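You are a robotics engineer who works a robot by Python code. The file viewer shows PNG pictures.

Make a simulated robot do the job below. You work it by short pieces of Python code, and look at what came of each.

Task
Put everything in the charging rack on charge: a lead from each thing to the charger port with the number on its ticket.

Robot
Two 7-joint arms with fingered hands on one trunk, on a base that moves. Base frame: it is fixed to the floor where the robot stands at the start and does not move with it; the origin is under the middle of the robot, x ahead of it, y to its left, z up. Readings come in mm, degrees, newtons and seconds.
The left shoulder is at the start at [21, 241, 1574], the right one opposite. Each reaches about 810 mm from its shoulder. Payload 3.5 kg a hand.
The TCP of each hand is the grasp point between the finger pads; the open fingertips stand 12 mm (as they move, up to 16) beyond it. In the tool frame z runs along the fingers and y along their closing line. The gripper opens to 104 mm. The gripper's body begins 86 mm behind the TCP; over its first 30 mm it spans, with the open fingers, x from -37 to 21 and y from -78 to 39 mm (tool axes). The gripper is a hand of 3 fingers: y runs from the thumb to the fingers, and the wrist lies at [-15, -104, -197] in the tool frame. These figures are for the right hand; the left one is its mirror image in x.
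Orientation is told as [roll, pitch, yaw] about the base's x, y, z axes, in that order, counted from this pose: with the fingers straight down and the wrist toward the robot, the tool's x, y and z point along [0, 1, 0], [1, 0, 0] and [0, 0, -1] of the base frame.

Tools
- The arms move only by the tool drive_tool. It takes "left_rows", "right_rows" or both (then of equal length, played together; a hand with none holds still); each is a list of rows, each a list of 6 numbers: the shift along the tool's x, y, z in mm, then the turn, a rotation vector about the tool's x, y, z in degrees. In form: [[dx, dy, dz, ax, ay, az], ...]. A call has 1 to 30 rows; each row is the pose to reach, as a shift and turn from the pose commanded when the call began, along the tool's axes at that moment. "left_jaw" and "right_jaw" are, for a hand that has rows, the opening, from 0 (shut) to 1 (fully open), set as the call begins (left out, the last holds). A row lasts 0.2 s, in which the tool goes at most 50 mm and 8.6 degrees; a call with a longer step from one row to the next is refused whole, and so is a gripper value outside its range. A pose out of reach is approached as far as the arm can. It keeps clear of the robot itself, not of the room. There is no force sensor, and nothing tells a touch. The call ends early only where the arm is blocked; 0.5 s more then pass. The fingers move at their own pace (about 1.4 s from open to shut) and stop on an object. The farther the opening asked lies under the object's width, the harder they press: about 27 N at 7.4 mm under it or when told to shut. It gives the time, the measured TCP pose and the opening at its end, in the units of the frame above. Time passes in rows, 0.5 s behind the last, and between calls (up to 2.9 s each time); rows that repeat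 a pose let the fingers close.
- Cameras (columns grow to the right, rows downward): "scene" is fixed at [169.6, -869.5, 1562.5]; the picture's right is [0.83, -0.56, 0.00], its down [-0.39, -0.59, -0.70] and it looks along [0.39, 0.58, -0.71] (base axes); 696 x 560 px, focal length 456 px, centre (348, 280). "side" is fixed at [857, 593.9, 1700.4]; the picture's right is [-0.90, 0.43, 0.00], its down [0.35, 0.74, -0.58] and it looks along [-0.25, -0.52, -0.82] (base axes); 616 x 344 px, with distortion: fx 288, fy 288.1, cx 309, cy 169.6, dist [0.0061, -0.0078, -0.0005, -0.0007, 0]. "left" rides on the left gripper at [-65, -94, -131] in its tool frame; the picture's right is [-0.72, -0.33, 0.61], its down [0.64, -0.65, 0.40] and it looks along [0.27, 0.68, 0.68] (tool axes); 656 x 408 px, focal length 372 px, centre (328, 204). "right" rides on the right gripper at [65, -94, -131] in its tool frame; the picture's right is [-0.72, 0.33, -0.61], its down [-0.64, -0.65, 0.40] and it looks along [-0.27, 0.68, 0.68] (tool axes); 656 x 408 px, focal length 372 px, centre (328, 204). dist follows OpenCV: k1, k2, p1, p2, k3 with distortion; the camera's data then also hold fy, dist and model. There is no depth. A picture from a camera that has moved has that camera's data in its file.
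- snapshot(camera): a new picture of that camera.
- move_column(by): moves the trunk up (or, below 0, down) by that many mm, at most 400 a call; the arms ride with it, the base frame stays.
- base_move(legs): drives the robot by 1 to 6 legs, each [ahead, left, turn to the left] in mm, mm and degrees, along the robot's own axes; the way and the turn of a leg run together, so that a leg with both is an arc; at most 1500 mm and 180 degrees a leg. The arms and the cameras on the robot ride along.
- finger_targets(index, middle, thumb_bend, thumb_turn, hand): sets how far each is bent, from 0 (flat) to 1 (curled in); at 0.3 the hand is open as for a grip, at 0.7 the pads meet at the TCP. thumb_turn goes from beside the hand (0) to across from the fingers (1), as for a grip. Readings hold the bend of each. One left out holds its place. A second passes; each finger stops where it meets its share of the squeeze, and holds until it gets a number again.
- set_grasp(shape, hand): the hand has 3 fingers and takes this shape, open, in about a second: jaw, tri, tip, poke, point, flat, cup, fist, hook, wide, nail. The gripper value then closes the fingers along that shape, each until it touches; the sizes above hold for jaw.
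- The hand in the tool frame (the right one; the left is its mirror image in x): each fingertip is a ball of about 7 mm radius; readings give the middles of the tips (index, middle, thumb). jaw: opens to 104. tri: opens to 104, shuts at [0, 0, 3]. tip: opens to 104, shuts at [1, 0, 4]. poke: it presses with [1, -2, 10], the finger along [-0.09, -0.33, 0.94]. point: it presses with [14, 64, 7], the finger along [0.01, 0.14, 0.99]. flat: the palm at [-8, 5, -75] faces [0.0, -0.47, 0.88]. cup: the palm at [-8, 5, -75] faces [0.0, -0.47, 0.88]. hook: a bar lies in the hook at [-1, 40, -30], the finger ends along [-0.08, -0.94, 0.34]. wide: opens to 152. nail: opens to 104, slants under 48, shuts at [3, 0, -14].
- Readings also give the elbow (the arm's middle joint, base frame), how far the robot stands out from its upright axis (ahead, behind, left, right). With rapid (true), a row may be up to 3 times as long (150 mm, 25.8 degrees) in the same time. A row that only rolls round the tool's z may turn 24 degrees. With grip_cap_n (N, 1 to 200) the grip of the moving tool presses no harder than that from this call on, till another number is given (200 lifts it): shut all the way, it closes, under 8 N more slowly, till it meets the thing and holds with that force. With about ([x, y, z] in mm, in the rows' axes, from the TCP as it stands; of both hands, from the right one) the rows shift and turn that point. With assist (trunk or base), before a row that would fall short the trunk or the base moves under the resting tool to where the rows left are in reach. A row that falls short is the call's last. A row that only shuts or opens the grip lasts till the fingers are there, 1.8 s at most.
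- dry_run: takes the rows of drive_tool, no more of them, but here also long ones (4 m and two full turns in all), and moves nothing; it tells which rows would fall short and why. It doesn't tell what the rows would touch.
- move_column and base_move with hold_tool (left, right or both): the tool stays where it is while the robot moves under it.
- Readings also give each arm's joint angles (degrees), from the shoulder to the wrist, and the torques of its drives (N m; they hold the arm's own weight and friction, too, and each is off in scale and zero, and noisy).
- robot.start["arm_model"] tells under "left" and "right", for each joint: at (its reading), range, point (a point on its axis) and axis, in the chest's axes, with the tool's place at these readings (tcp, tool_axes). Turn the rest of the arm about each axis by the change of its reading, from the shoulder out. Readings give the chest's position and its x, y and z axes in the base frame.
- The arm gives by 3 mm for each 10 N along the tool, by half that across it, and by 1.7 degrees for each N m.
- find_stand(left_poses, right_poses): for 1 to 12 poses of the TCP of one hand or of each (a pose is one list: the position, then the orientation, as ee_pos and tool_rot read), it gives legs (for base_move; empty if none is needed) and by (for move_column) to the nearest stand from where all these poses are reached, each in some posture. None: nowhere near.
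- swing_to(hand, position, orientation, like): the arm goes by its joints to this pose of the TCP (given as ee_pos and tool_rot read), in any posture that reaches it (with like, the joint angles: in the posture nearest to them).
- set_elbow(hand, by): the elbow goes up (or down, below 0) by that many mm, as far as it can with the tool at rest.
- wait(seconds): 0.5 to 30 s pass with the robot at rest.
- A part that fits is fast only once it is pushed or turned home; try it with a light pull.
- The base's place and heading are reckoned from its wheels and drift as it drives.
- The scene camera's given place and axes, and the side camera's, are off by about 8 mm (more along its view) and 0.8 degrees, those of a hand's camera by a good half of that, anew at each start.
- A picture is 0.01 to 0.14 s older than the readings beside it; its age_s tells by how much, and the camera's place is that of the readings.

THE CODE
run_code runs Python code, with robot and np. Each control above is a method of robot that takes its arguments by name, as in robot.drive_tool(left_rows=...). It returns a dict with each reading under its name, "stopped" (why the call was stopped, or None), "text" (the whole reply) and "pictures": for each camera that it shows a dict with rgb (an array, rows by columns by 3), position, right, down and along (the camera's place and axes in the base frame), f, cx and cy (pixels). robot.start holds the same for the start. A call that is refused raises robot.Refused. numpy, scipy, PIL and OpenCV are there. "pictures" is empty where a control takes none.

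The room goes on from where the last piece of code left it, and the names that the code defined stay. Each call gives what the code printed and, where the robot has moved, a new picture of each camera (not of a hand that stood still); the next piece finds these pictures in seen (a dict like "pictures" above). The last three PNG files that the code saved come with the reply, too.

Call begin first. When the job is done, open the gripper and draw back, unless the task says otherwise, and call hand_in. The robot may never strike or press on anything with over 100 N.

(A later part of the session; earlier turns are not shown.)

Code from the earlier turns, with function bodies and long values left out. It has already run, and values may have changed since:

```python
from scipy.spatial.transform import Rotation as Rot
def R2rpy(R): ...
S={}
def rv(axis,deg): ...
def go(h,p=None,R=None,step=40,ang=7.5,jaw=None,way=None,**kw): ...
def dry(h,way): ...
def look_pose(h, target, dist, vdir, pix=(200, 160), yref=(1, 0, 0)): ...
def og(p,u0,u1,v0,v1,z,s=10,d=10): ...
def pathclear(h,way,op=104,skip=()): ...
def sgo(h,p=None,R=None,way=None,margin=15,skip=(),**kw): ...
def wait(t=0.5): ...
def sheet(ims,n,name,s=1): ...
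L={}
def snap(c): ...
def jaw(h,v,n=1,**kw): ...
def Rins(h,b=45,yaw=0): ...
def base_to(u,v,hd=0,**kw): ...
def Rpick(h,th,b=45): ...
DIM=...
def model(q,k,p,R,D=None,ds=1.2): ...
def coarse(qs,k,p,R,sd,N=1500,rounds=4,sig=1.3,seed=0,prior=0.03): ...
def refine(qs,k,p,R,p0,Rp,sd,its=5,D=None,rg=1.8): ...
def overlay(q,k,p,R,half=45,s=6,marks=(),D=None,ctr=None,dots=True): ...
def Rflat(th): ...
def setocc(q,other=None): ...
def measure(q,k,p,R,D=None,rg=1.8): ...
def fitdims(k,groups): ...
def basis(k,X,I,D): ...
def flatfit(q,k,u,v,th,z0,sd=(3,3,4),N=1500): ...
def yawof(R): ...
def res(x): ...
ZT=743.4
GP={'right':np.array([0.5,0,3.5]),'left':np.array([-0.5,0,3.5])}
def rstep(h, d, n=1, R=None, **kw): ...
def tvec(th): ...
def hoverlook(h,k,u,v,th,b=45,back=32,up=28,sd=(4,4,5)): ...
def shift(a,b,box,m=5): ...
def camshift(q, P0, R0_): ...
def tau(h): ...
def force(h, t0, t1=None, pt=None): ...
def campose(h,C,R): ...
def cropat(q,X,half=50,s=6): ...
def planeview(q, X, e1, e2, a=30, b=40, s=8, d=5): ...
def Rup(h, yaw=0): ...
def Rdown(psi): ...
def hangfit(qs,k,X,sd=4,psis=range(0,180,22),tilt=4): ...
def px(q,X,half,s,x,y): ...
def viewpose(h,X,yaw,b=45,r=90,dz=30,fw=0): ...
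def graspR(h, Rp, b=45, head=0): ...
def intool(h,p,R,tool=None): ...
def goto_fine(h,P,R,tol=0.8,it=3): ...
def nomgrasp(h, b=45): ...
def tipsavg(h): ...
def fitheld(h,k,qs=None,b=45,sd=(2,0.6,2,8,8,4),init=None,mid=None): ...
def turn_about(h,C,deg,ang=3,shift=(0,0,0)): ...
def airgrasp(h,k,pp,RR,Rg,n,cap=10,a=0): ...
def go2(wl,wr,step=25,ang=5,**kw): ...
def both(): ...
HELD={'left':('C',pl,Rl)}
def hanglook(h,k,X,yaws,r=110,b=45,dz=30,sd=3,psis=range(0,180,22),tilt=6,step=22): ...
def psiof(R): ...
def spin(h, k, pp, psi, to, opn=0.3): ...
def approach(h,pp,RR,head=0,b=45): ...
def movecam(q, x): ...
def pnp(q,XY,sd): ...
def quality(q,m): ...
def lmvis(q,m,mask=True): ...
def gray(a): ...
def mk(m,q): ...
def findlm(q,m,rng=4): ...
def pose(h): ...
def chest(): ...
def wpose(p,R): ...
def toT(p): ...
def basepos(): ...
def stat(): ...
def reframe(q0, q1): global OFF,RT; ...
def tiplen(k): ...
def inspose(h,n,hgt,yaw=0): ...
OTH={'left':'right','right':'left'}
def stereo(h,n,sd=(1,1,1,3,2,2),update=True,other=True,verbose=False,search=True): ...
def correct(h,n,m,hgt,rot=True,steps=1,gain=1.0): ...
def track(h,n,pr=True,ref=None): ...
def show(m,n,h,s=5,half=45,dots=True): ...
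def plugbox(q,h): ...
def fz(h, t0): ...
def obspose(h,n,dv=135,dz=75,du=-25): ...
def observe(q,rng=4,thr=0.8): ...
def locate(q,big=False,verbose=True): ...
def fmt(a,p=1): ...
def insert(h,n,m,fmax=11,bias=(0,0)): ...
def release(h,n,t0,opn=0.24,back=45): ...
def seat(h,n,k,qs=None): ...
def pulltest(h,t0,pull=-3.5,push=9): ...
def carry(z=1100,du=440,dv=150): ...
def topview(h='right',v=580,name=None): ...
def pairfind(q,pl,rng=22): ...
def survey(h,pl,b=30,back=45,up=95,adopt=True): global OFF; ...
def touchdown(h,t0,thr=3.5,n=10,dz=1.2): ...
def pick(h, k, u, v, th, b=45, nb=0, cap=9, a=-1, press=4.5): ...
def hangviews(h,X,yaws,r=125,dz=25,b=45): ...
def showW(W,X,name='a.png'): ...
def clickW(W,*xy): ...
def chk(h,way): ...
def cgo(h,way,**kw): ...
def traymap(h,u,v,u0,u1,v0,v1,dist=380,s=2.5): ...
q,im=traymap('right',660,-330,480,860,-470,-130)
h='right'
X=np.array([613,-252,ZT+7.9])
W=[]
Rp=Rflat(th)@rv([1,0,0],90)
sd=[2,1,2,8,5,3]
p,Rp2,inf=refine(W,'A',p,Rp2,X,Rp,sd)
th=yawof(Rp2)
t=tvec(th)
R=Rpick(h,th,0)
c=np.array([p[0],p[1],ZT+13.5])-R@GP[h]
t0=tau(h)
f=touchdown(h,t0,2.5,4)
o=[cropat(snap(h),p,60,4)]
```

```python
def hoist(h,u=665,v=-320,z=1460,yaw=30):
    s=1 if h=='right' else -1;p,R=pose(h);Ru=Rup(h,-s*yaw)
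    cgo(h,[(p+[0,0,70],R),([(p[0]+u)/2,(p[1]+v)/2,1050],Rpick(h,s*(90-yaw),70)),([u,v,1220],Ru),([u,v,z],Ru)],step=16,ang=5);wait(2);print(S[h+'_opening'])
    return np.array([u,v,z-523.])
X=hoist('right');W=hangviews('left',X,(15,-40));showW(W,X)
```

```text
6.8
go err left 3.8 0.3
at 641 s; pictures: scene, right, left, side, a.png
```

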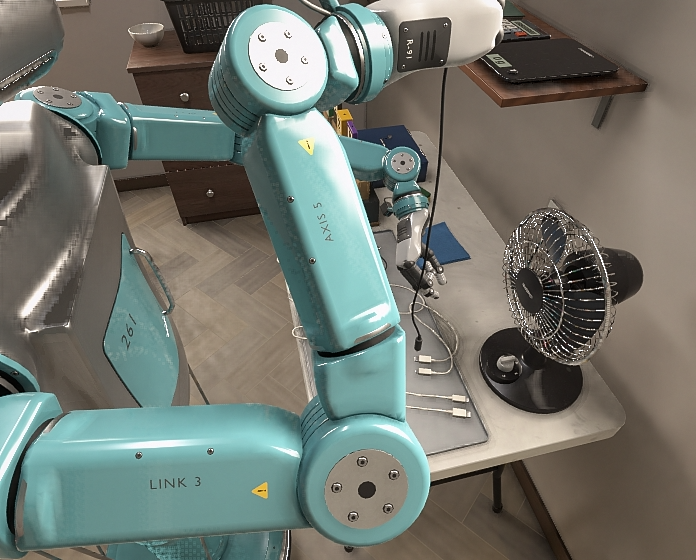

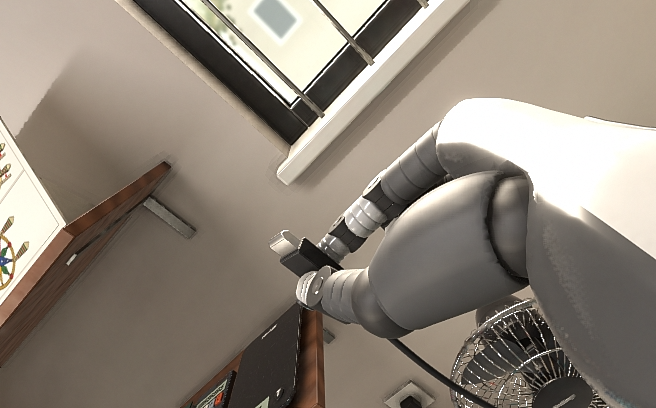

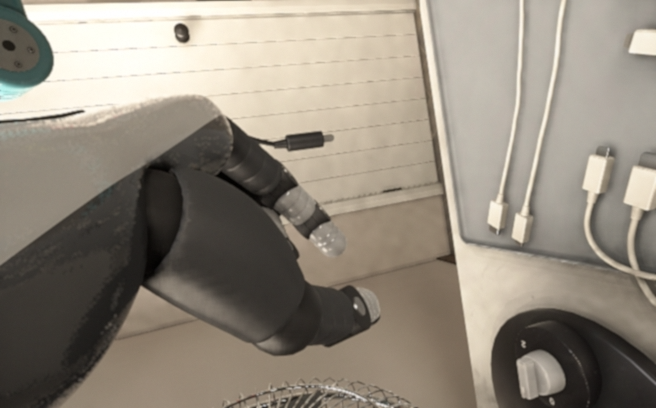

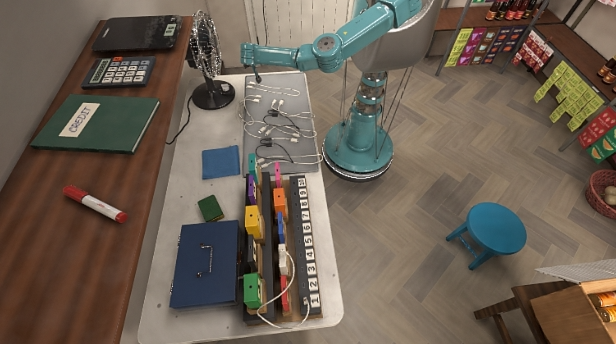

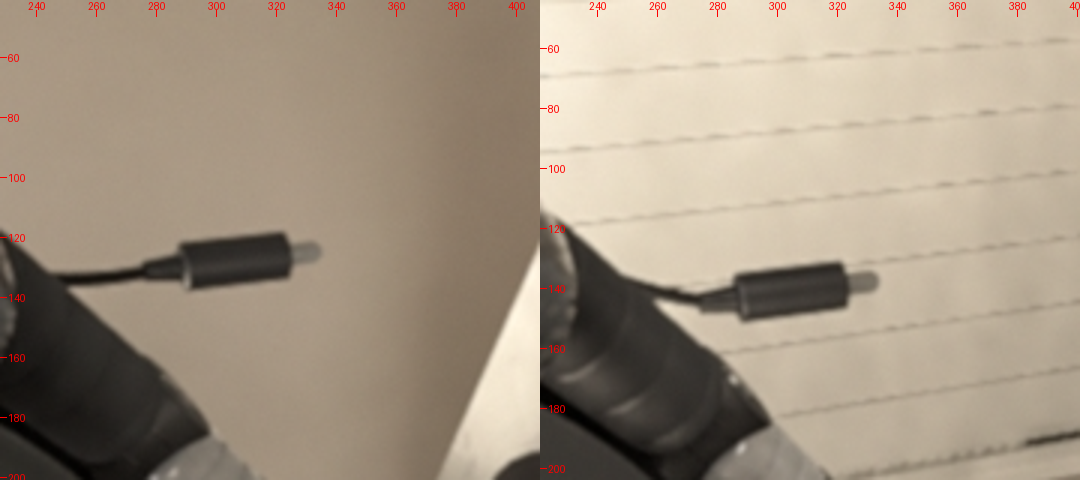

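```python
def airgrasp(h,k,pp,RR,Rg,n,cap=6,a=-1):
    Pg=pp+a*RR[:,0]-Rg@GP[h]
    go(h,Pg-25*n,Rg,step=12);goto_fine(h,Pg-25*n,Rg,it=1);rstep(h,Pg-pose(h)[0],3,Rg);wait(1)
    q=setocc(snap(h));p2,R2,s_=coarse([q],k,pp,RR,[1,1,1,3*(k!='R'),2,2]);p2,R2,inf=refine([q],k,p2,R2,pp,RR,[.7,.7,.7,3*(k!='R'),2,2])
    pt,Rt=pose(h);d=p2+a*RR[:,0]-pt-Rt@GP[h];Rn=Rg@nomgrasp(h);print('moved',fmt(Rn.T@(p2-pp)),'off',fmt(Rn.T@d),round(s_,2),inf['rms'])
    o=[overlay(q,k,p2,R2,45,4)]
    if np.linalg.norm(d)>0.7: rstep(h,d)
    jaw(h,0,n=3,grip_cap_n=4)
    if cap!=4: jaw(h,0,n=2,grip_cap_n=cap)
    wait(0.5);print(S[h+'_opening'],S[h+'_fingertips'])
    N=nomgrasp(h);HELD[h]=(k,GP[h]+N@[-a,0,0],N);q=setocc(snap(h));REF[h]=q
    return o+[cropat(q,pose(h)[0]+pose(h)[1]@GP[h],45,4)]
REF={}
def roundframe(RR,yaw):
    x=RR[:,0];y=tvec(yaw+90);y=y-x*(x@y);y/=np.linalg.norm(y);return np.stack([x,y,np.cross(x,y)],1)
X,e=clickW(W,(236,261),(792,291));print(X,e)
pp,RR=hangfit(W,'R',X,sd=1.2,tilt=5);RR=roundframe(RR,-15)
h='left';jaw(h,0.26);sgo(h,way=[viewpose(h,pp,-15,r=110)]);Rg,n=approach(h,pp,RR);o=airgrasp(h,'R',pp,RR,Rg,n,cap=5)
sheet(o,2,'a.png')
```

```text
[ 675.4 -325.3  942.3] [0.3, 0.3]
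hang [ 675.5 -325.4  942.7] axis [0.0, -0.01, -1.0] psi 0.2 [(0, np.float64(5.27))] 0.27 [0.1 0.1 0.1 1.3 0.5 0.3]
moved [0.4 -1.0 0.8] off [-0.0 -0.5 -0.6] 4.62 0.25
6.0 [[-0.7, 9.9, 4.1], [8.0, -2.9, -55.5], [-0.2, -11.5, 3.3]]
at 652 s; pictures: scene, left, side, a.png
```

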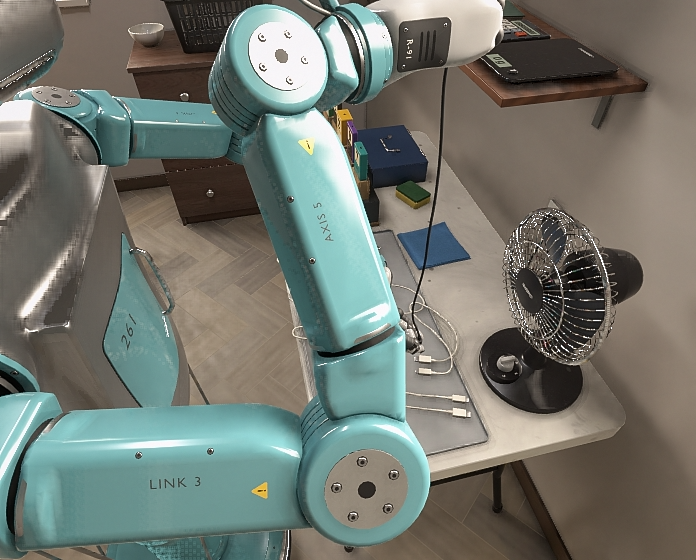

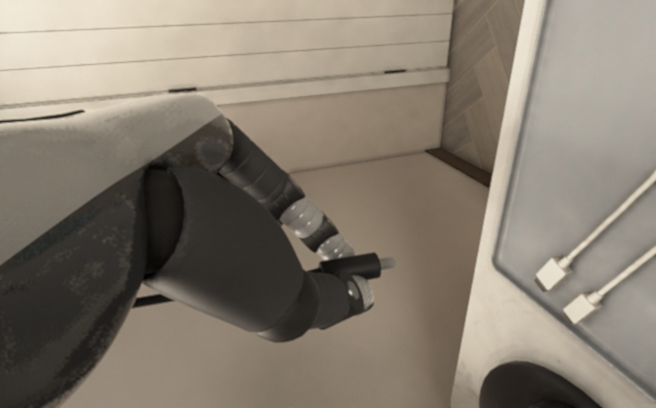

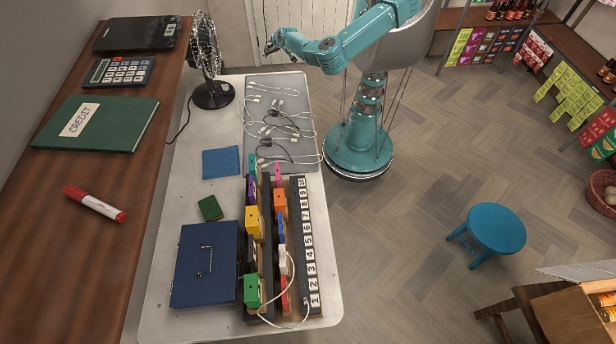

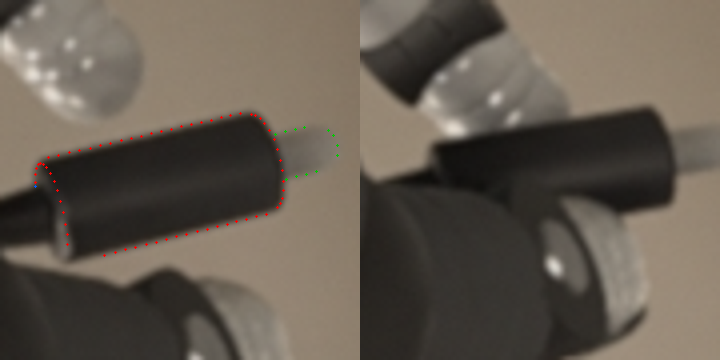

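```python
def swap(x,u=650,v=-300,z=1390,yaw=0,drop=385):
    # x: the hand that holds the first plug up high; the other one has just grasped the hanging plug
    y=OTH[x];s=1 if x=='right' else -1;px_,Rx=pose(x);py_,Ry=pose(y)
    wx=[([u+15,v-s*90,1340],Rx),([u+15,v-s*170,1220],Rpick(x,s*70,10)),([u,v-s*190,1130],Rpick(x,s*130,0)),([u,v-s*180,1080],Rins(x,75,s*20)),([u+10,v-s*60,z-drop],Rins(x,15,s*yaw))]
    wy=[(py_+[0,s*10,15],Ry),([u,v+s*10,1000],Rins(y)),([u,v+s*20,1060],Rins(y)),([u,v+s*10,1250],Rins(y)),([u,v,z],Rins(y))]
    wx=[(np.array(p,float),R) for p,R in wx];wy=[(np.array(p,float),R) for p,R in wy];chk(x,wx);chk(y,wy)
    go2(*((wy,wx) if x=='right' else (wx,wy)),step=24,ang=6);wait(.5);print(S['left_opening'],S['right_opening'])
swap('right',yaw=55);stat()
q=snap('left');print(shift(REF['left'],q,plugbox(REF['left'],'left'),10))
```

```text
6.0 5.3
base [ 148.2 -328.7] 1.1 chest [ 177.8 -327.2 1266.2] t 664.3
left [ 649.3 -301.7 1387.2] rpy [ 45.  -0. -90.] open 6.0 q [114  24 -60  94  85 -76 -30] elb [ 455.   19. 1369.]
right [ 660.1 -360.4 1005.2] rpy [-75.   0. 145.] open 5.3 q [  43   30  -42   82  119  -64 -159] elb [ 387. -699. 1063.]
[-0.2  0.1  1. ]
at 664 s; pictures: scene, right, left, side
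```

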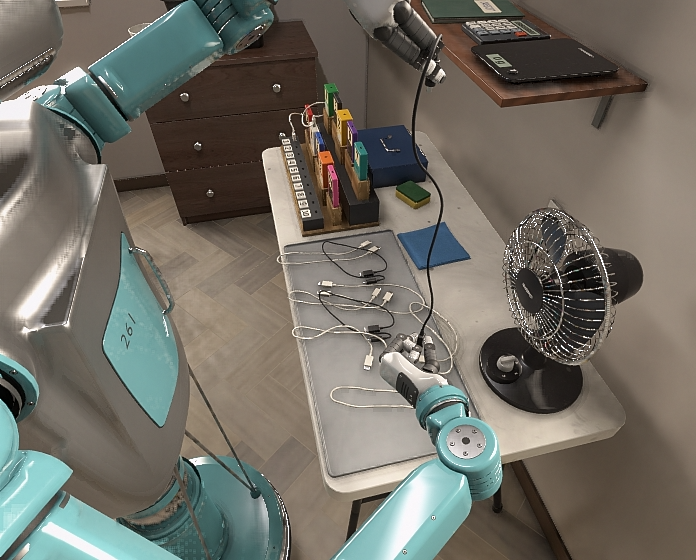

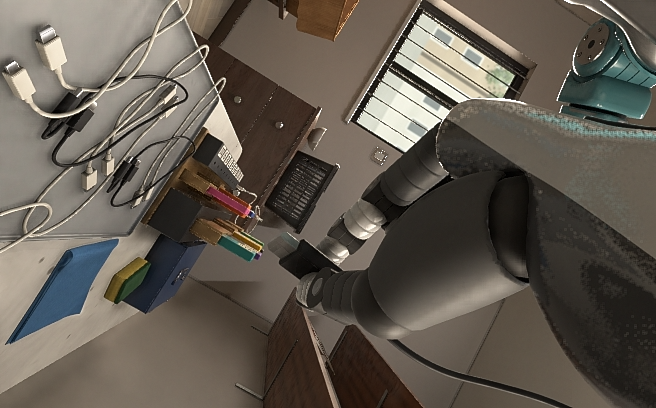

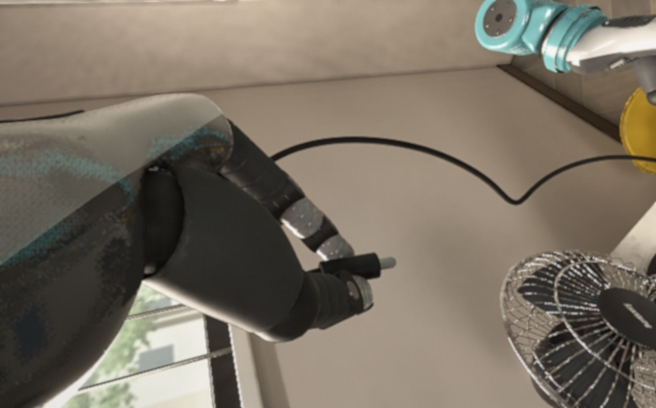

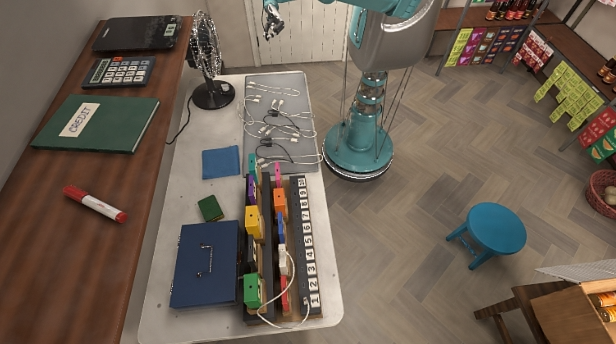

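```python
def letgo(x,yaws=(35,-15),dz=455):
    y=OTH[x];s=1 if x=='right' else -1
    rstep(x,[0,0,-25],3);jaw(x,0.32,n=3);rstep(x,pose(x)[1]@[0,-20,-75],6);wait(2)
    X=pose(y)[0]+[10,-s*20,-dz];W=hangviews(x,X,[s*a for a in yaws]);showW(W,X);return W,X
W,X=letgo('right')
```

```text
at 676 s; pictures: scene, right, side, a.png
```

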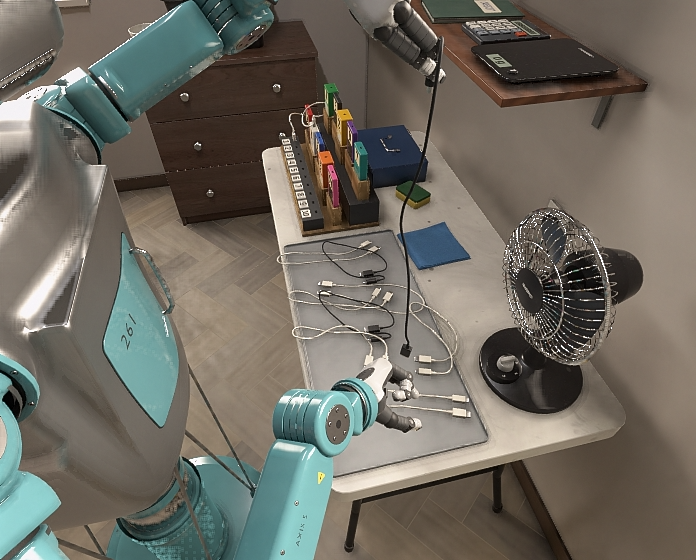

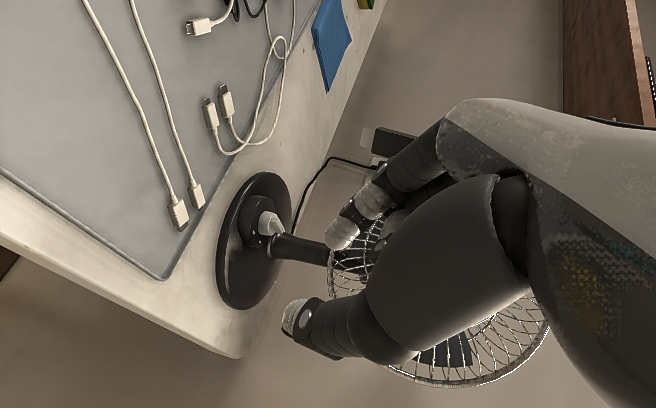

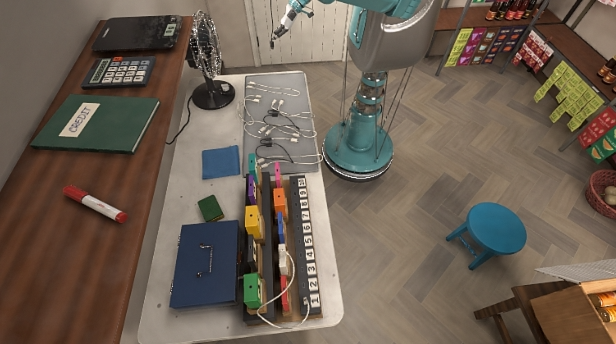

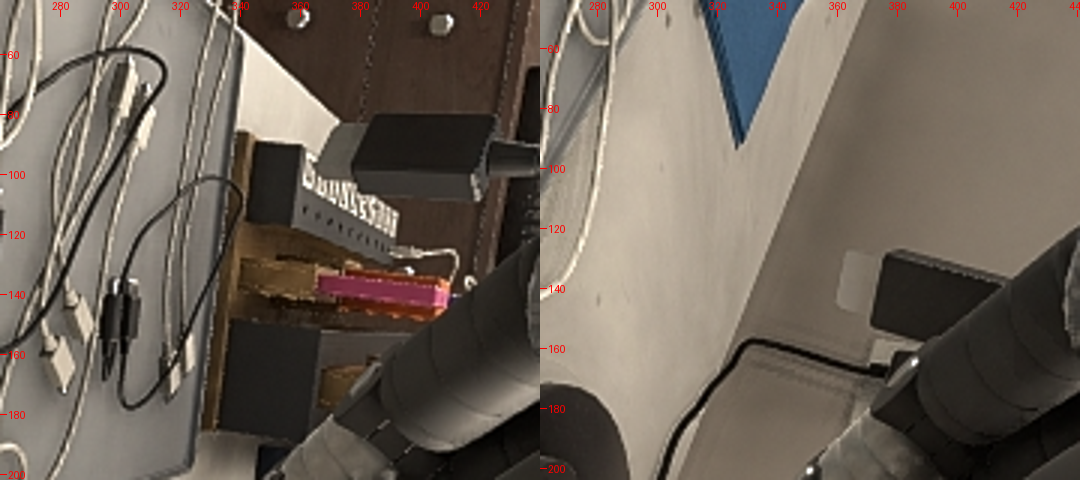

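```python
def lookfit(h,k,X,sd=2.5,yaws=(-15,35),psis=range(0,180,22)):
    s=1 if h=='right' else -1;cur=(yawof(np.c_[pose(h)[1][:,1]*s,[0,0,0]])-90)*s
    yaws=sorted(yaws,key=lambda a:abs(a-cur))
    W=hangviews(h,X,[s*a for a in yaws],r=105,dz=20);pp,RR=hangfit(W,k,X,sd=sd,tilt=7,psis=psis)
    return pp,RR,[overlay(q,k,pp,RR,45,4) for q in W]
def grab(h,k,pp,RR,cap=6):
    s=1 if h=='right' else -1;o=[]
    if k=='R': RR=roundframe(RR,s*10)
    yaw=psiof(RR)-90
    if not -42<s*yaw<55:
        psi=psiof(RR);y0=(psi+90)%180-90;to=s*65 if s*y0>-25 else -s*45
        sgo(h,way=[viewpose(h,pp,y0,r=105)]);spin(h,k,pp,psi,to)
        sgo(h,way=[(pp-70*tvec(to)-s*70*tvec(to+90),Rins(h,45,to-s*15 if s*to>0 else to+s*15))],step=20)
        pp,RR,o=lookfit(h,k,pp,3,psis=[to%180-20,to%180,to%180+20]);yaw=psiof(RR)-90
    jaw(h,(2*DIM[k]['hw']+15)/104);sgo(h,way=[viewpose(h,pp,yaw,r=95,dz=10,fw=25)]);Rg,n=approach(h,pp,RR)
    return o+airgrasp(h,k,pp,RR,Rg,n,cap=cap)
X,e=clickW(W,(420,155),(945,303));print(X,e)
pp,RR,o=lookfit('right','A',X,3);sheet(o,2,'a.png')
```

```text
[ 641.8 -350.8  968.6] [1.2, 1.2]
hang [ 644.1 -350.5  968.7] axis [0.01, 0.19, -0.98] psi 142.4 [(132, np.float64(3.55)), (154, np.float64(3.53)), (176, np.float64(3.2))] 0.26 [0.1 0.1 0.1 1.1 0.5 0.3]
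at 681 s; pictures: scene, right, side, a.png
```

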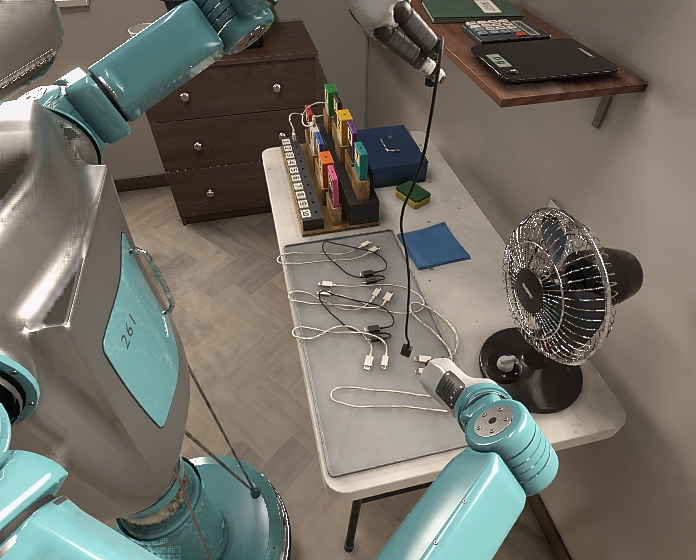

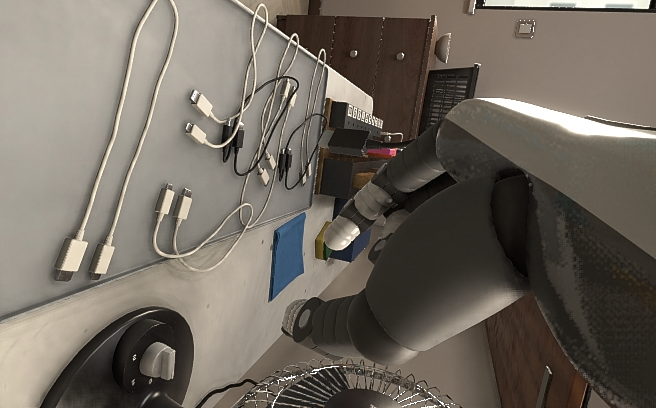

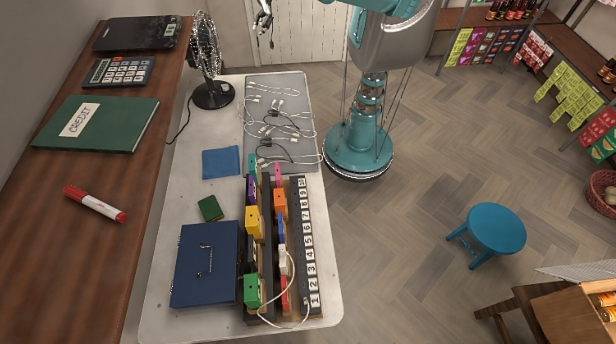

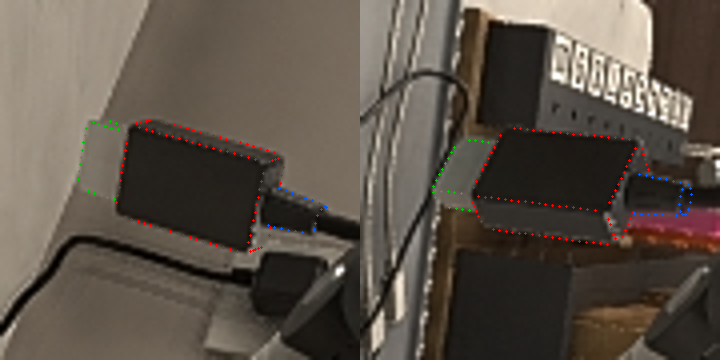

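```python
def approach(h,pp,RR,head=0,b=45):
    Rg,n=graspR(h,RR,b,head);Pg=pp-Rg@GP[h]
    way=[(Pg-60*n-50*Rg[:,1],Rg),(Pg-55*n,Rg)];chk(h,way+[(Pg,Rg)]);sgo(h,way=way,step=20);return Rg,n
def gather(z=1110):
    # from one hand high and one low to side by side
    a,b=carry(z);pl_,Rl_=pose('left');pr_,Rr_=pose('right')
    mid=lambda p,q,h:((p+q[0])/2+[15,0,0],Rot.from_matrix([pose(h)[1],q[1]]).mean().as_matrix())
    a=(a[0]+[0,-60,0],a[1]);b=(b[0]+[0,60,0],b[1])
    wl=[mid(pl_,a,'left'),a];wr=[mid(pr_,b,'right'),b]
    if pl_[2]>pr_[2]: wr[0]=(pr_+[0,-15,25],wr[0][1])
    else: wl[0]=(pl_+[0,15,25],wl[0][1])
    chk('left',wl);chk('right',wr);go2(wl,wr,step=20,ang=4)
def torack(v,u=70):
    base_to(u,basepos()[0][1]);base_to(u,v);ql,qr=both();h='right' if v>450 else 'left';q={'left':ql,'right':qr}[h];reframe(q,locate(q,True))
def heldfit(sd=(2,1.5,2,6,6,4)):
    ql,qr=both();ql,qr=locate(ql,verbose=False),locate(qr,verbose=False);o=[]
    for hh,qq in(('left',[ql,qr]),('right',[qr,ql])):
        if HELD.get(hh):
            k,pl,Rl=HELD[hh];pl,Rl,oo=fitheld(hh,k,qq,sd=sd,init=(pl,Rl));HELD[hh]=(k,pl,Rl);o+=[x.resize((360,360)) for x in oo]
    return o
o=grab('right','A',pp,RR);gather();torack(540);o+=heldfit();sheet(o,3,'a.png');stat()
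```

```text
go err right 3.6 0.3
moved [2.6 -0.6 -0.0] off [4.7 -0.8 -0.4] 3.85 0.38
11.9 [[0.1, 12.4, 4.1], [-8.0, -1.5, -58.1], [-0.7, -15.2, 2.1]]
loc right [-9.2  5.   0.2] yaw 0.82 17 bad [] sd [0.31, 0.25, 0.21]
held left offs(a,w,n) [ 1.   0.3 -1.1] rot [0.  1.3 4.5] 3.82 0.4 111 [0.1 0.1 0.2 0.  0.6 0.6]
held right offs(a,w,n) [ 0.4 -1.2 -0.6] rot [-2.7  0.7 -2.5] 4.15 0.37 123 [0.1 0.1 0.1 1.3 0.6 0.6]
base [ 65.5 531.6] 0.5 chest [  94.1  533.2 1265.5] t 702.5
left [ 503.4  618.3 1111.5] rpy [ 45.  -0. -90.] open 6.0 q [ 79  51 -73 136  51 -56 -15] elb [ 313.  993. 1214.]
right [ 504.   438.  1110.3] rpy [-45.   0.  90.] open 11.4 q [ 60  48 -52 138  52 -67 -25] elb [ 309.   84. 1156.]
at 702 s; pictures: scene, right, left, side, a.png
```

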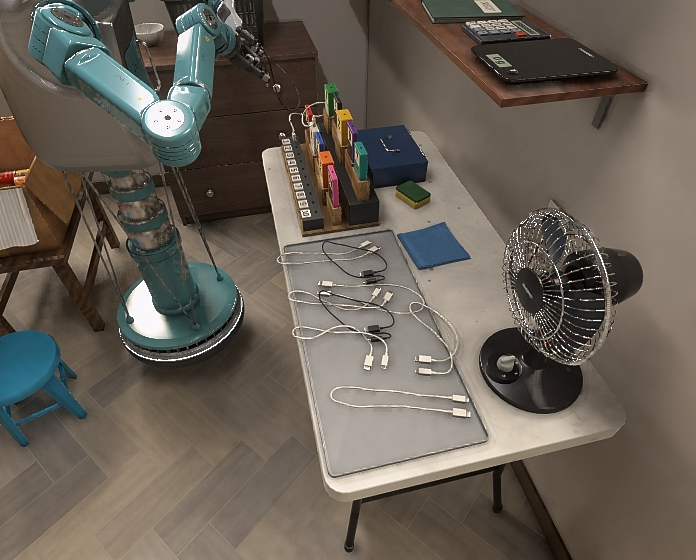

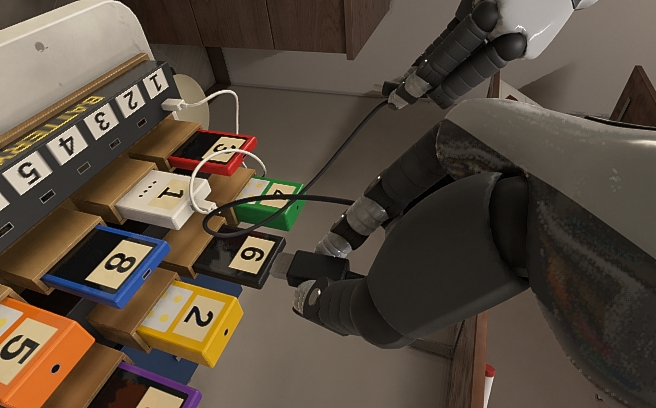

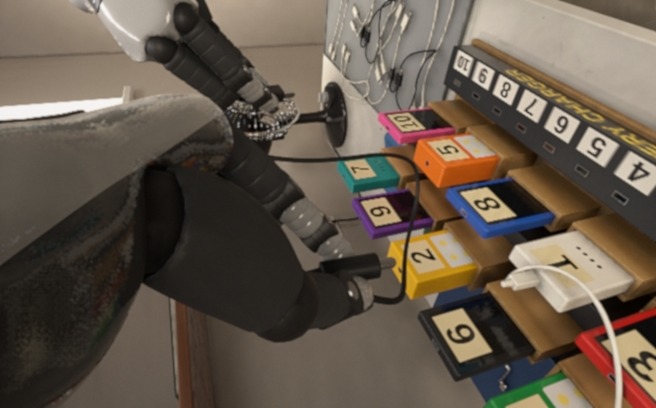

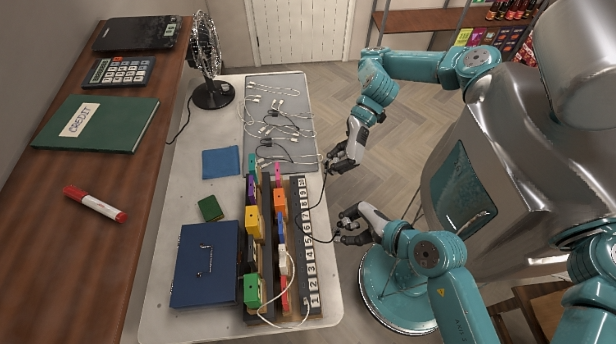

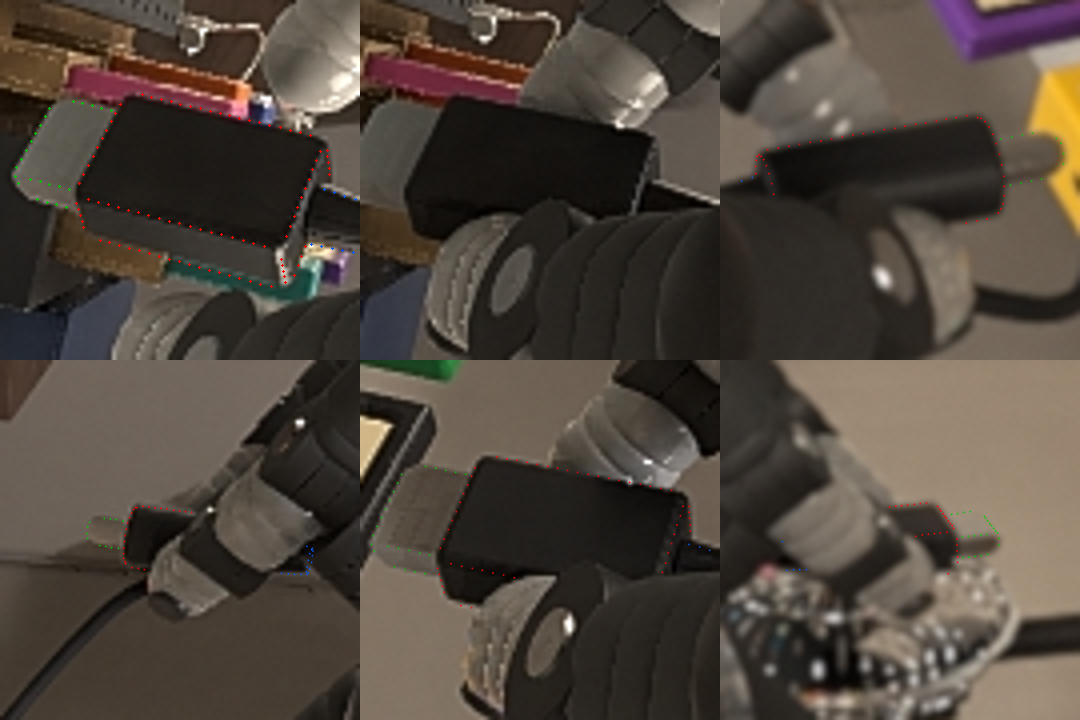

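```python
def hover(h,n,hgt=16,cap=10,other=False,sd=(.6,.4,.5,2,2,2)):
    jaw(h,0,n=3,grip_cap_n=cap);wait(.5);m=stereo(h,n,sd=sd,other=other);return m
def port_first(n,lv=130,lz=290):
    P,R=inspose('right',n,16);Pl=L[n]+[-20,lv,lz+40];a=pose('left')[0];b=pose('right')[0]
    wl=[([510,Pl[1]+20,1120],Rins('left')),(Pl+[-20,0,20],Rins('left')),(Pl,Rins('left'))]
    wr=[([510,P[1],1090],R),(P+[-45,0,70],R),(P+[-35,0,0],R)]
    wl=[(np.array(p,float),R_) for p,R_ in wl];wr=[(np.array(p,float),R_) for p,R_ in wr];chk('left',wl);chk('right',wr+[(P-[0,0,25],R)])
    go2(wl,wr,step=20);go('right',P,R,step=10)
h='right';n='p2';base_to(70,590);ql,qr=both();reframe(qr,locate(qr,True))
port_first(n);m=hover(h,n);sheet(m['o'],1,'a.png')
```

```text
loc right [-0.3 -1.1 -1. ] yaw -0.10 14 bad [] sd [0.34, 0.3, 0.2]
go err right 3.7 0.5
tip [ 3.22  1.14 14.45] rot [-0.2 -0.9 -1.2] slip [ 0.3  0.   0.4  1.4 -1.3  0.2] rms 0.25 75
at 711 s; pictures: scene, right, left, side, a.png
```

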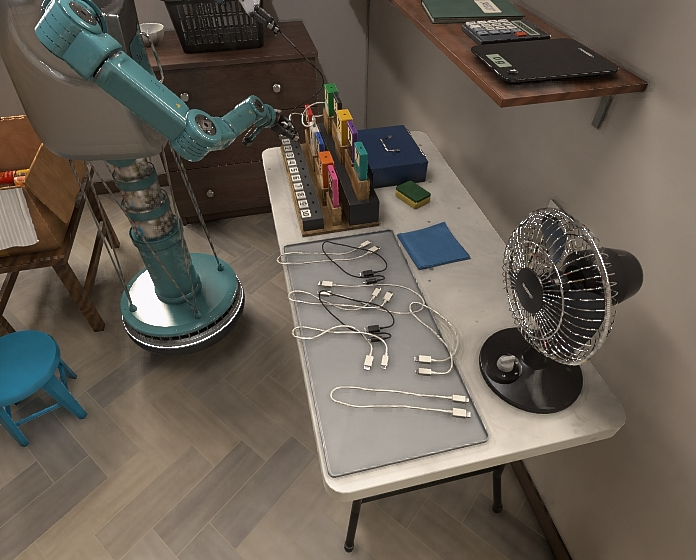

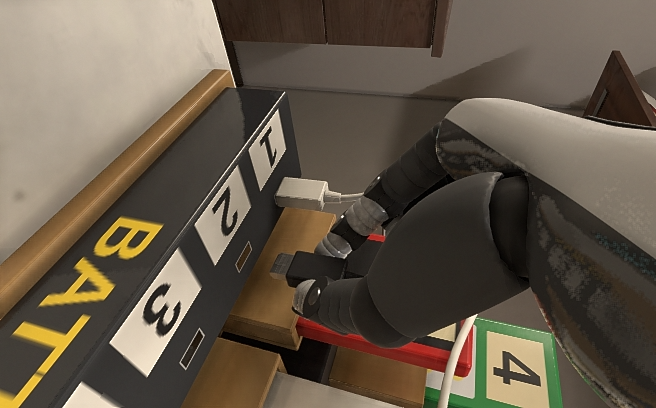

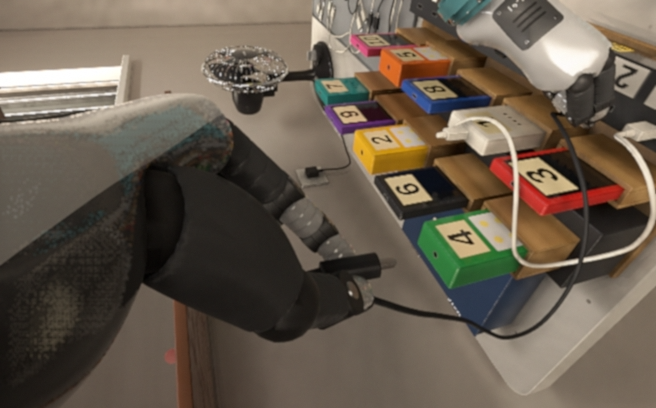

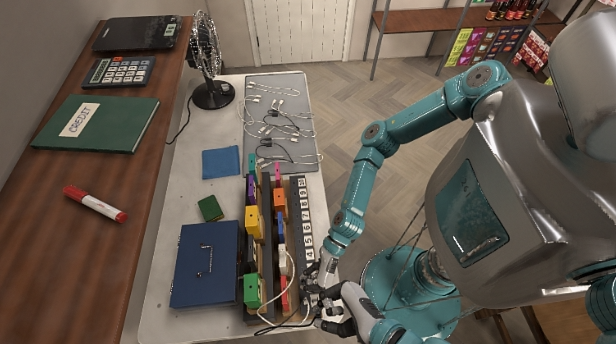

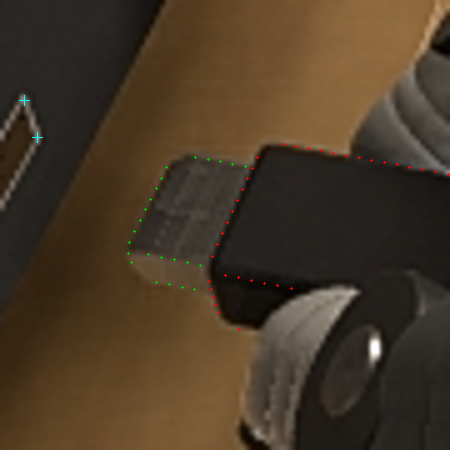

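```python
def plugin(h,n,m,pull=False):
    k=HELD[h][0];ok,t0,m,o=insert(h,n,m)
    if ok:
        if pull: pulltest(h,t0,-2.5,9)
        release(h,n,t0);rstep(h,[-10,0,22],2);wait(.5);o+=seat(h,n,k);HELD[h]=None
    return ok,t0,m,o
ok,t0,m,o=plugin(h,n,m,True);print(ok);sheet(o,3,'a.png')
```

```text
aim [0.0 -0.3 4.7] [0.3 -0.7 3.2] [0.4 -0.6 1.6] [-0.4 -0.5 1.9] [-0.1 0.6 1.8] [0.0 0.6 1.9] [-0.0 0.8 3.0] lm 5
[-0.1 -0.4 0.9] f-1 s[-0 0] | [-0.1 -0.2 -0.1] f-1 s[-0 -1] | [-0.1 -0.1 -0.8] f0 s[-0 -1] | [0.7 -0.2 -1.4] f1 s[-0 -1] | [0.5 -0.1 -2.8] f3 s[1 -1] | [0.4 0.1 -3.5] f4 s[2 -1] | [0.5 0.5 -4.3] f5 s[2 -0] | [0.1 0.4 -5.0] f6 s[2 0] | [-0.1 0.7 -6.3] f9 s[4 0] | [0.4 0.5 -6.9] f10 s[3 0] | [0.0 0.5 -7.5] f12 s[3 -0] | [0.2 -0.0 -10.7] f9 s[2 -2] | [0.5 0.0 -11.0] f10 s[1 -1] | [0.9 0.2 -11.5] f12 s[1 -1] | [0.6 0.2 -12.5] f13 s[1 -0]
pull True rise 3.2 [11 9 7 5 3 2 1 -1 -3 -3 -2 -1 4 4 6 8 9] end dz -0.2
seat p2 gap -0.38 0.33 104
True
at 736 s; pictures: scene, right, side, a.png
```

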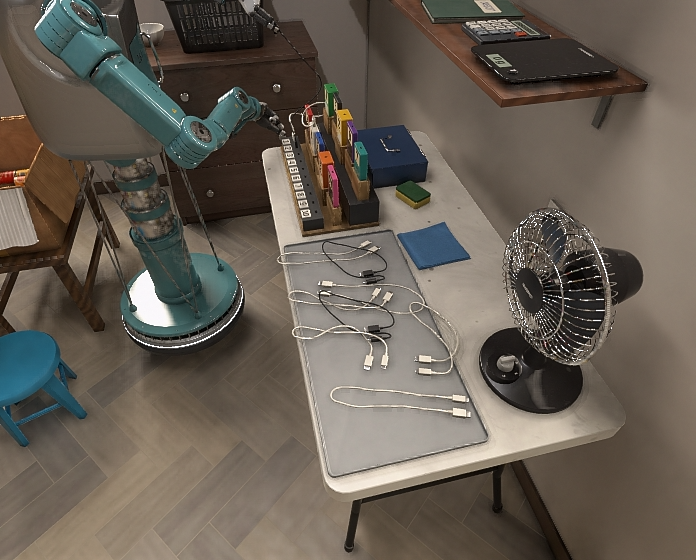

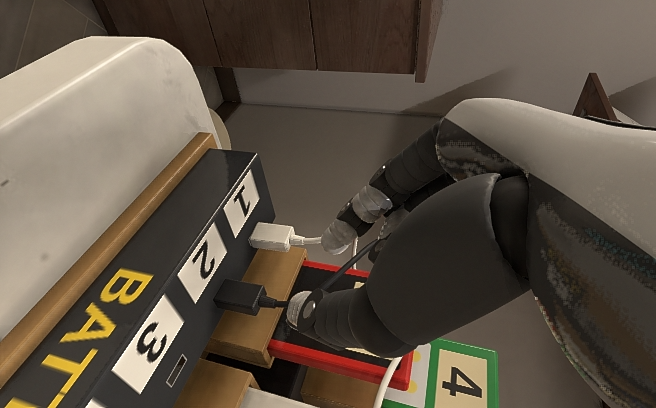

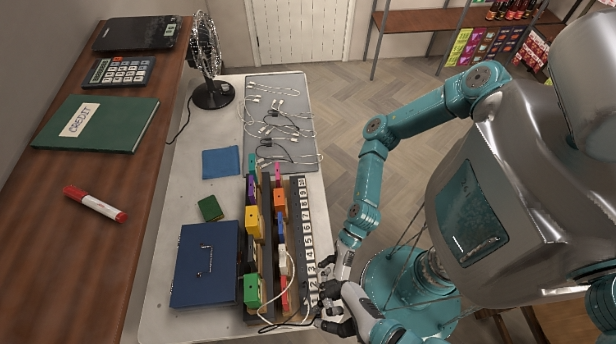

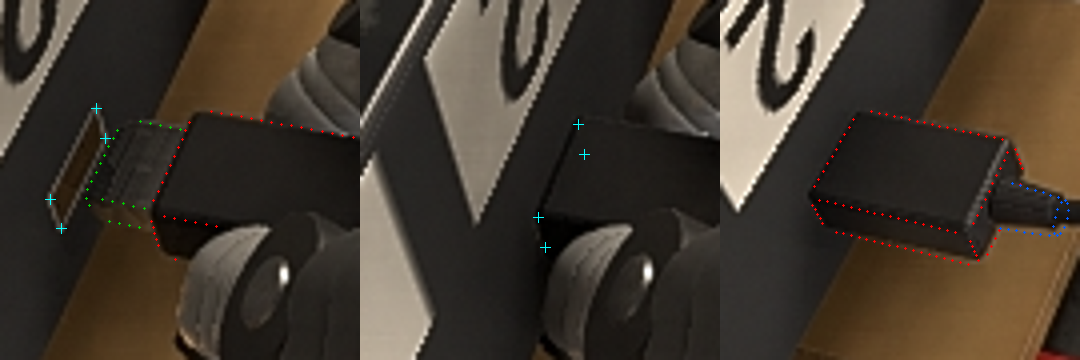

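```python
import inspect
names='upd stat pose chest basepos base_to wait jaw go sgo cgo chk dry go2 rstep goto_fine turn_about fz touchdown Rins Rpick look_pose viewpose obspose carry snap setocc both locate traymap topview survey flatfit hoverlook pick hoist hangviews showW clickW hangfit lookfit roundframe spin approach airgrasp grab swap letgo gather torack heldfit fitheld inspose stereo track correct hover port_first insert pulltest release seat plugin'.split()
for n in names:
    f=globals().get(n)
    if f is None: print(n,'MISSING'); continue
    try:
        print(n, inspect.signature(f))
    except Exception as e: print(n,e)
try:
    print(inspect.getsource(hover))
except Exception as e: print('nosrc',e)
print(pose('left'),pose('right'),basepos(),chest())
```

```text
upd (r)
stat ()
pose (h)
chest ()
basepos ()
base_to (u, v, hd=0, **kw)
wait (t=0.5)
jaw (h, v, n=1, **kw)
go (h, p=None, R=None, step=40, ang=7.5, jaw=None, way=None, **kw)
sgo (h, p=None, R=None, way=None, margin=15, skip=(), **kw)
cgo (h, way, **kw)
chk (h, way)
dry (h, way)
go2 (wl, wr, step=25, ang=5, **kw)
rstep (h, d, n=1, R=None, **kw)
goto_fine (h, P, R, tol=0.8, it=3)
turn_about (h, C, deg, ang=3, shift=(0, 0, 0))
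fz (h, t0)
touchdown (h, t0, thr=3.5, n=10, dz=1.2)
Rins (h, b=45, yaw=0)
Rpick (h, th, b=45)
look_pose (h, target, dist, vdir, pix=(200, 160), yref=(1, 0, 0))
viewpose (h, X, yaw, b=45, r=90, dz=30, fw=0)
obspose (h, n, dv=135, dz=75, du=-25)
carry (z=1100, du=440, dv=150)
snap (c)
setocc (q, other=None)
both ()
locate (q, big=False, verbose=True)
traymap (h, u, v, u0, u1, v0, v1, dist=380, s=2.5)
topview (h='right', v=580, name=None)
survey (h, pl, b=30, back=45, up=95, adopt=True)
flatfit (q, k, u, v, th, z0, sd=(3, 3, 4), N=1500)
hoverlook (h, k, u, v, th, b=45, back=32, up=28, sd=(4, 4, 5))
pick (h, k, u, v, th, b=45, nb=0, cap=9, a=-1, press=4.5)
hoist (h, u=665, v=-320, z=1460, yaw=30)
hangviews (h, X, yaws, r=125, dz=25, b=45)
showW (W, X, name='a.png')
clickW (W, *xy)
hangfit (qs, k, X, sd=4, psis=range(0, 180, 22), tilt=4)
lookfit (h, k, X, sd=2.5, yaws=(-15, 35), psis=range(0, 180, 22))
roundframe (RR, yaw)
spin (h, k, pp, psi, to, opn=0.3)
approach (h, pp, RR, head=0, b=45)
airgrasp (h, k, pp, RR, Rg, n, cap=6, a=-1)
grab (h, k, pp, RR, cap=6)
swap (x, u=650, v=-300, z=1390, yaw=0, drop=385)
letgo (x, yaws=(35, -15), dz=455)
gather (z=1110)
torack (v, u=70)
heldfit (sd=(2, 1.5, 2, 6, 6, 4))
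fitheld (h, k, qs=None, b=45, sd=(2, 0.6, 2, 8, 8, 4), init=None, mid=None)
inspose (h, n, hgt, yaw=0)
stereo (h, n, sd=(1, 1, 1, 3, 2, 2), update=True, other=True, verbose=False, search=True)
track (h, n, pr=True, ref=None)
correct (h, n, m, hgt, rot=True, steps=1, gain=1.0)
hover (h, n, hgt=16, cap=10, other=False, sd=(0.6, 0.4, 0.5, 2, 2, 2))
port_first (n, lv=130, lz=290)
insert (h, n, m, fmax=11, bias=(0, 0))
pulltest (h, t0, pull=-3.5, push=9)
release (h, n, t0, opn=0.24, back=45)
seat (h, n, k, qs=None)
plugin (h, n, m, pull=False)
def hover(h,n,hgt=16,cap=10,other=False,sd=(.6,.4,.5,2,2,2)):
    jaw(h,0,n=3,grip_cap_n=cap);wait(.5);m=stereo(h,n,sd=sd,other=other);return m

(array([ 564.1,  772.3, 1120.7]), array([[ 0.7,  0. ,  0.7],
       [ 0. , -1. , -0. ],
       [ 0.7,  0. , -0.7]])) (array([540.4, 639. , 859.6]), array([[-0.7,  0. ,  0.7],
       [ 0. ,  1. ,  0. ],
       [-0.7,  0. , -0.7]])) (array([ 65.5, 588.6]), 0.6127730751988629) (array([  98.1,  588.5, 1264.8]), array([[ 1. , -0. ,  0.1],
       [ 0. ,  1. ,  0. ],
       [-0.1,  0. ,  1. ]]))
at 736 s; pictures: none, as the robot has not moved
```

```python
stat()
```

```text
base [ 65.5 588.6] 0.6 chest [  98.1  588.5 1264.8] t 736.2
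left [ 564.1  772.3 1120.7] rpy [ 45.  -0. -90.] open 6.0 q [ 79  65 -70 124  76 -44 -44] elb [ 264. 1094. 1233.]
right [540.4 639.  859.6] rpy [-44.  -2.  89.] open 26.2 q [ 43  20 -76  97   8 -39 -16] elb [ 305.  275. 1034.]
at 736 s; pictures: none, as the robot has not moved
```

```python
R=Rins('right')
cgo('right',[([495,590,875],R),([480,480,960],R),([540,360,1040],R)],step=20)
wait(.5)
ql,qr=both()
sheet([ql,qr],2,'a.png')
stat()
```

```text
base [ 65.5 588.6] 0.6 chest [  98.1  588.5 1264.8] t 740.9
left [ 564.1  772.3 1120.7] rpy [ 45.  -0. -90.] open 6.0 q [ 79  65 -70 124  76 -44 -44] elb [ 264. 1094. 1233.]
right [ 538.3  359.9 1039.3] rpy [-45.   0.  90.] open 26.2 q [ 65  77 -73 127  72 -29 -52] elb [ 208.   61. 1224.]
at 741 s; pictures: scene, right, side, a.png
```

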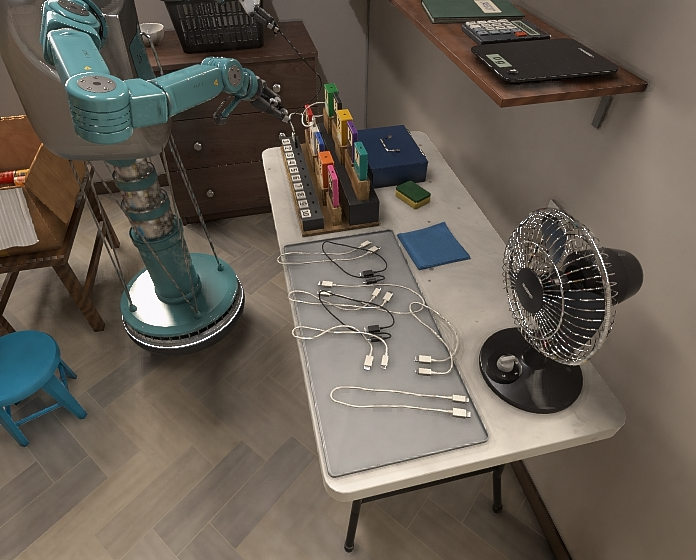

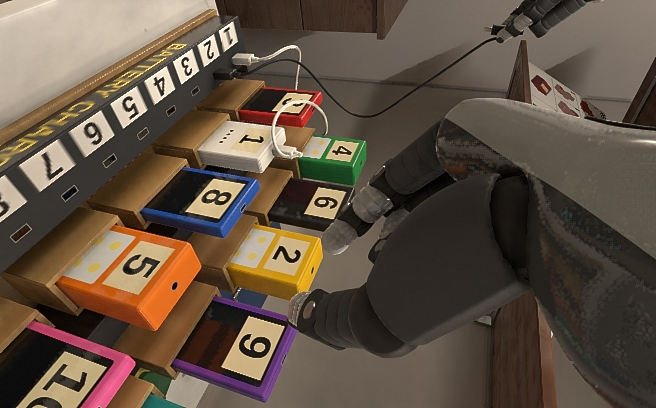

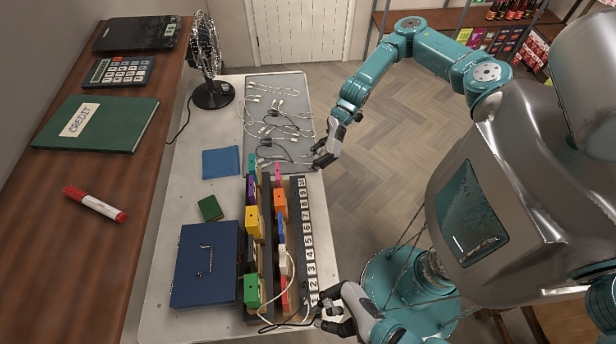

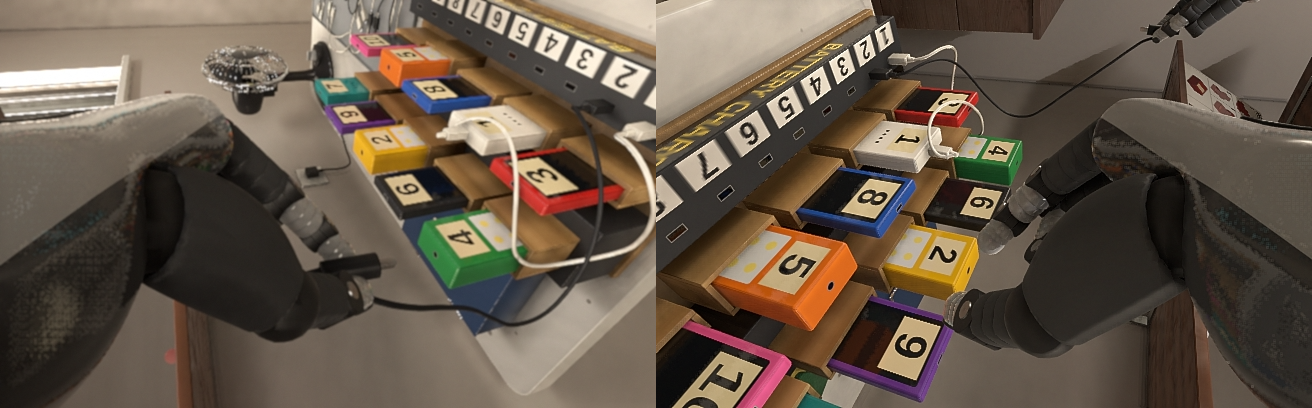

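```python
P,R=inspose('left','yellow',16);print(P,R2rpy(R))
Po,Ro=obspose('right','yellow')
Rl_=Rins('left')
wl=[([540,700,1200],Rl_),([540,610,1215],Rl_),([630,545,1180],R),(P+[0,0,70],R)]
wr=[([545,345,1045],Ro),([580,335,1060],Ro),([640,335,1065],Ro),(Po,Ro)]
wl=[(np.array(p,float),R_) for p,R_ in wl];wr=[(np.array(p,float),R_) for p,R_ in wr]
print(dry('left',wl+[(P,R),(P-[0,0,28],R)]));print(dry('right',wr));print(pathclear('right',wr,26,()),pathclear('left',wl,10,()))
```

```text
[ 716.   483.6 1007. ] [ 46.3  -4.5 -89.1]
every row is in reach
left fingertips at the last pose, as now bent (base frame): [[841.0, 175.0, 976.0], [813.0, 204.0, 1023.0], [849.0, 195.0, 976.0]]
every row is in reach
right fingertips at the last pose, as now bent (base frame): [[780.0, 87.0, 1037.0], [743.0, 76.0, 1080.0], [764.0, 50.0, 1038.0]]
(45.3, 'back') (82.5, 'back')
at 741 s; pictures: scene, side
```

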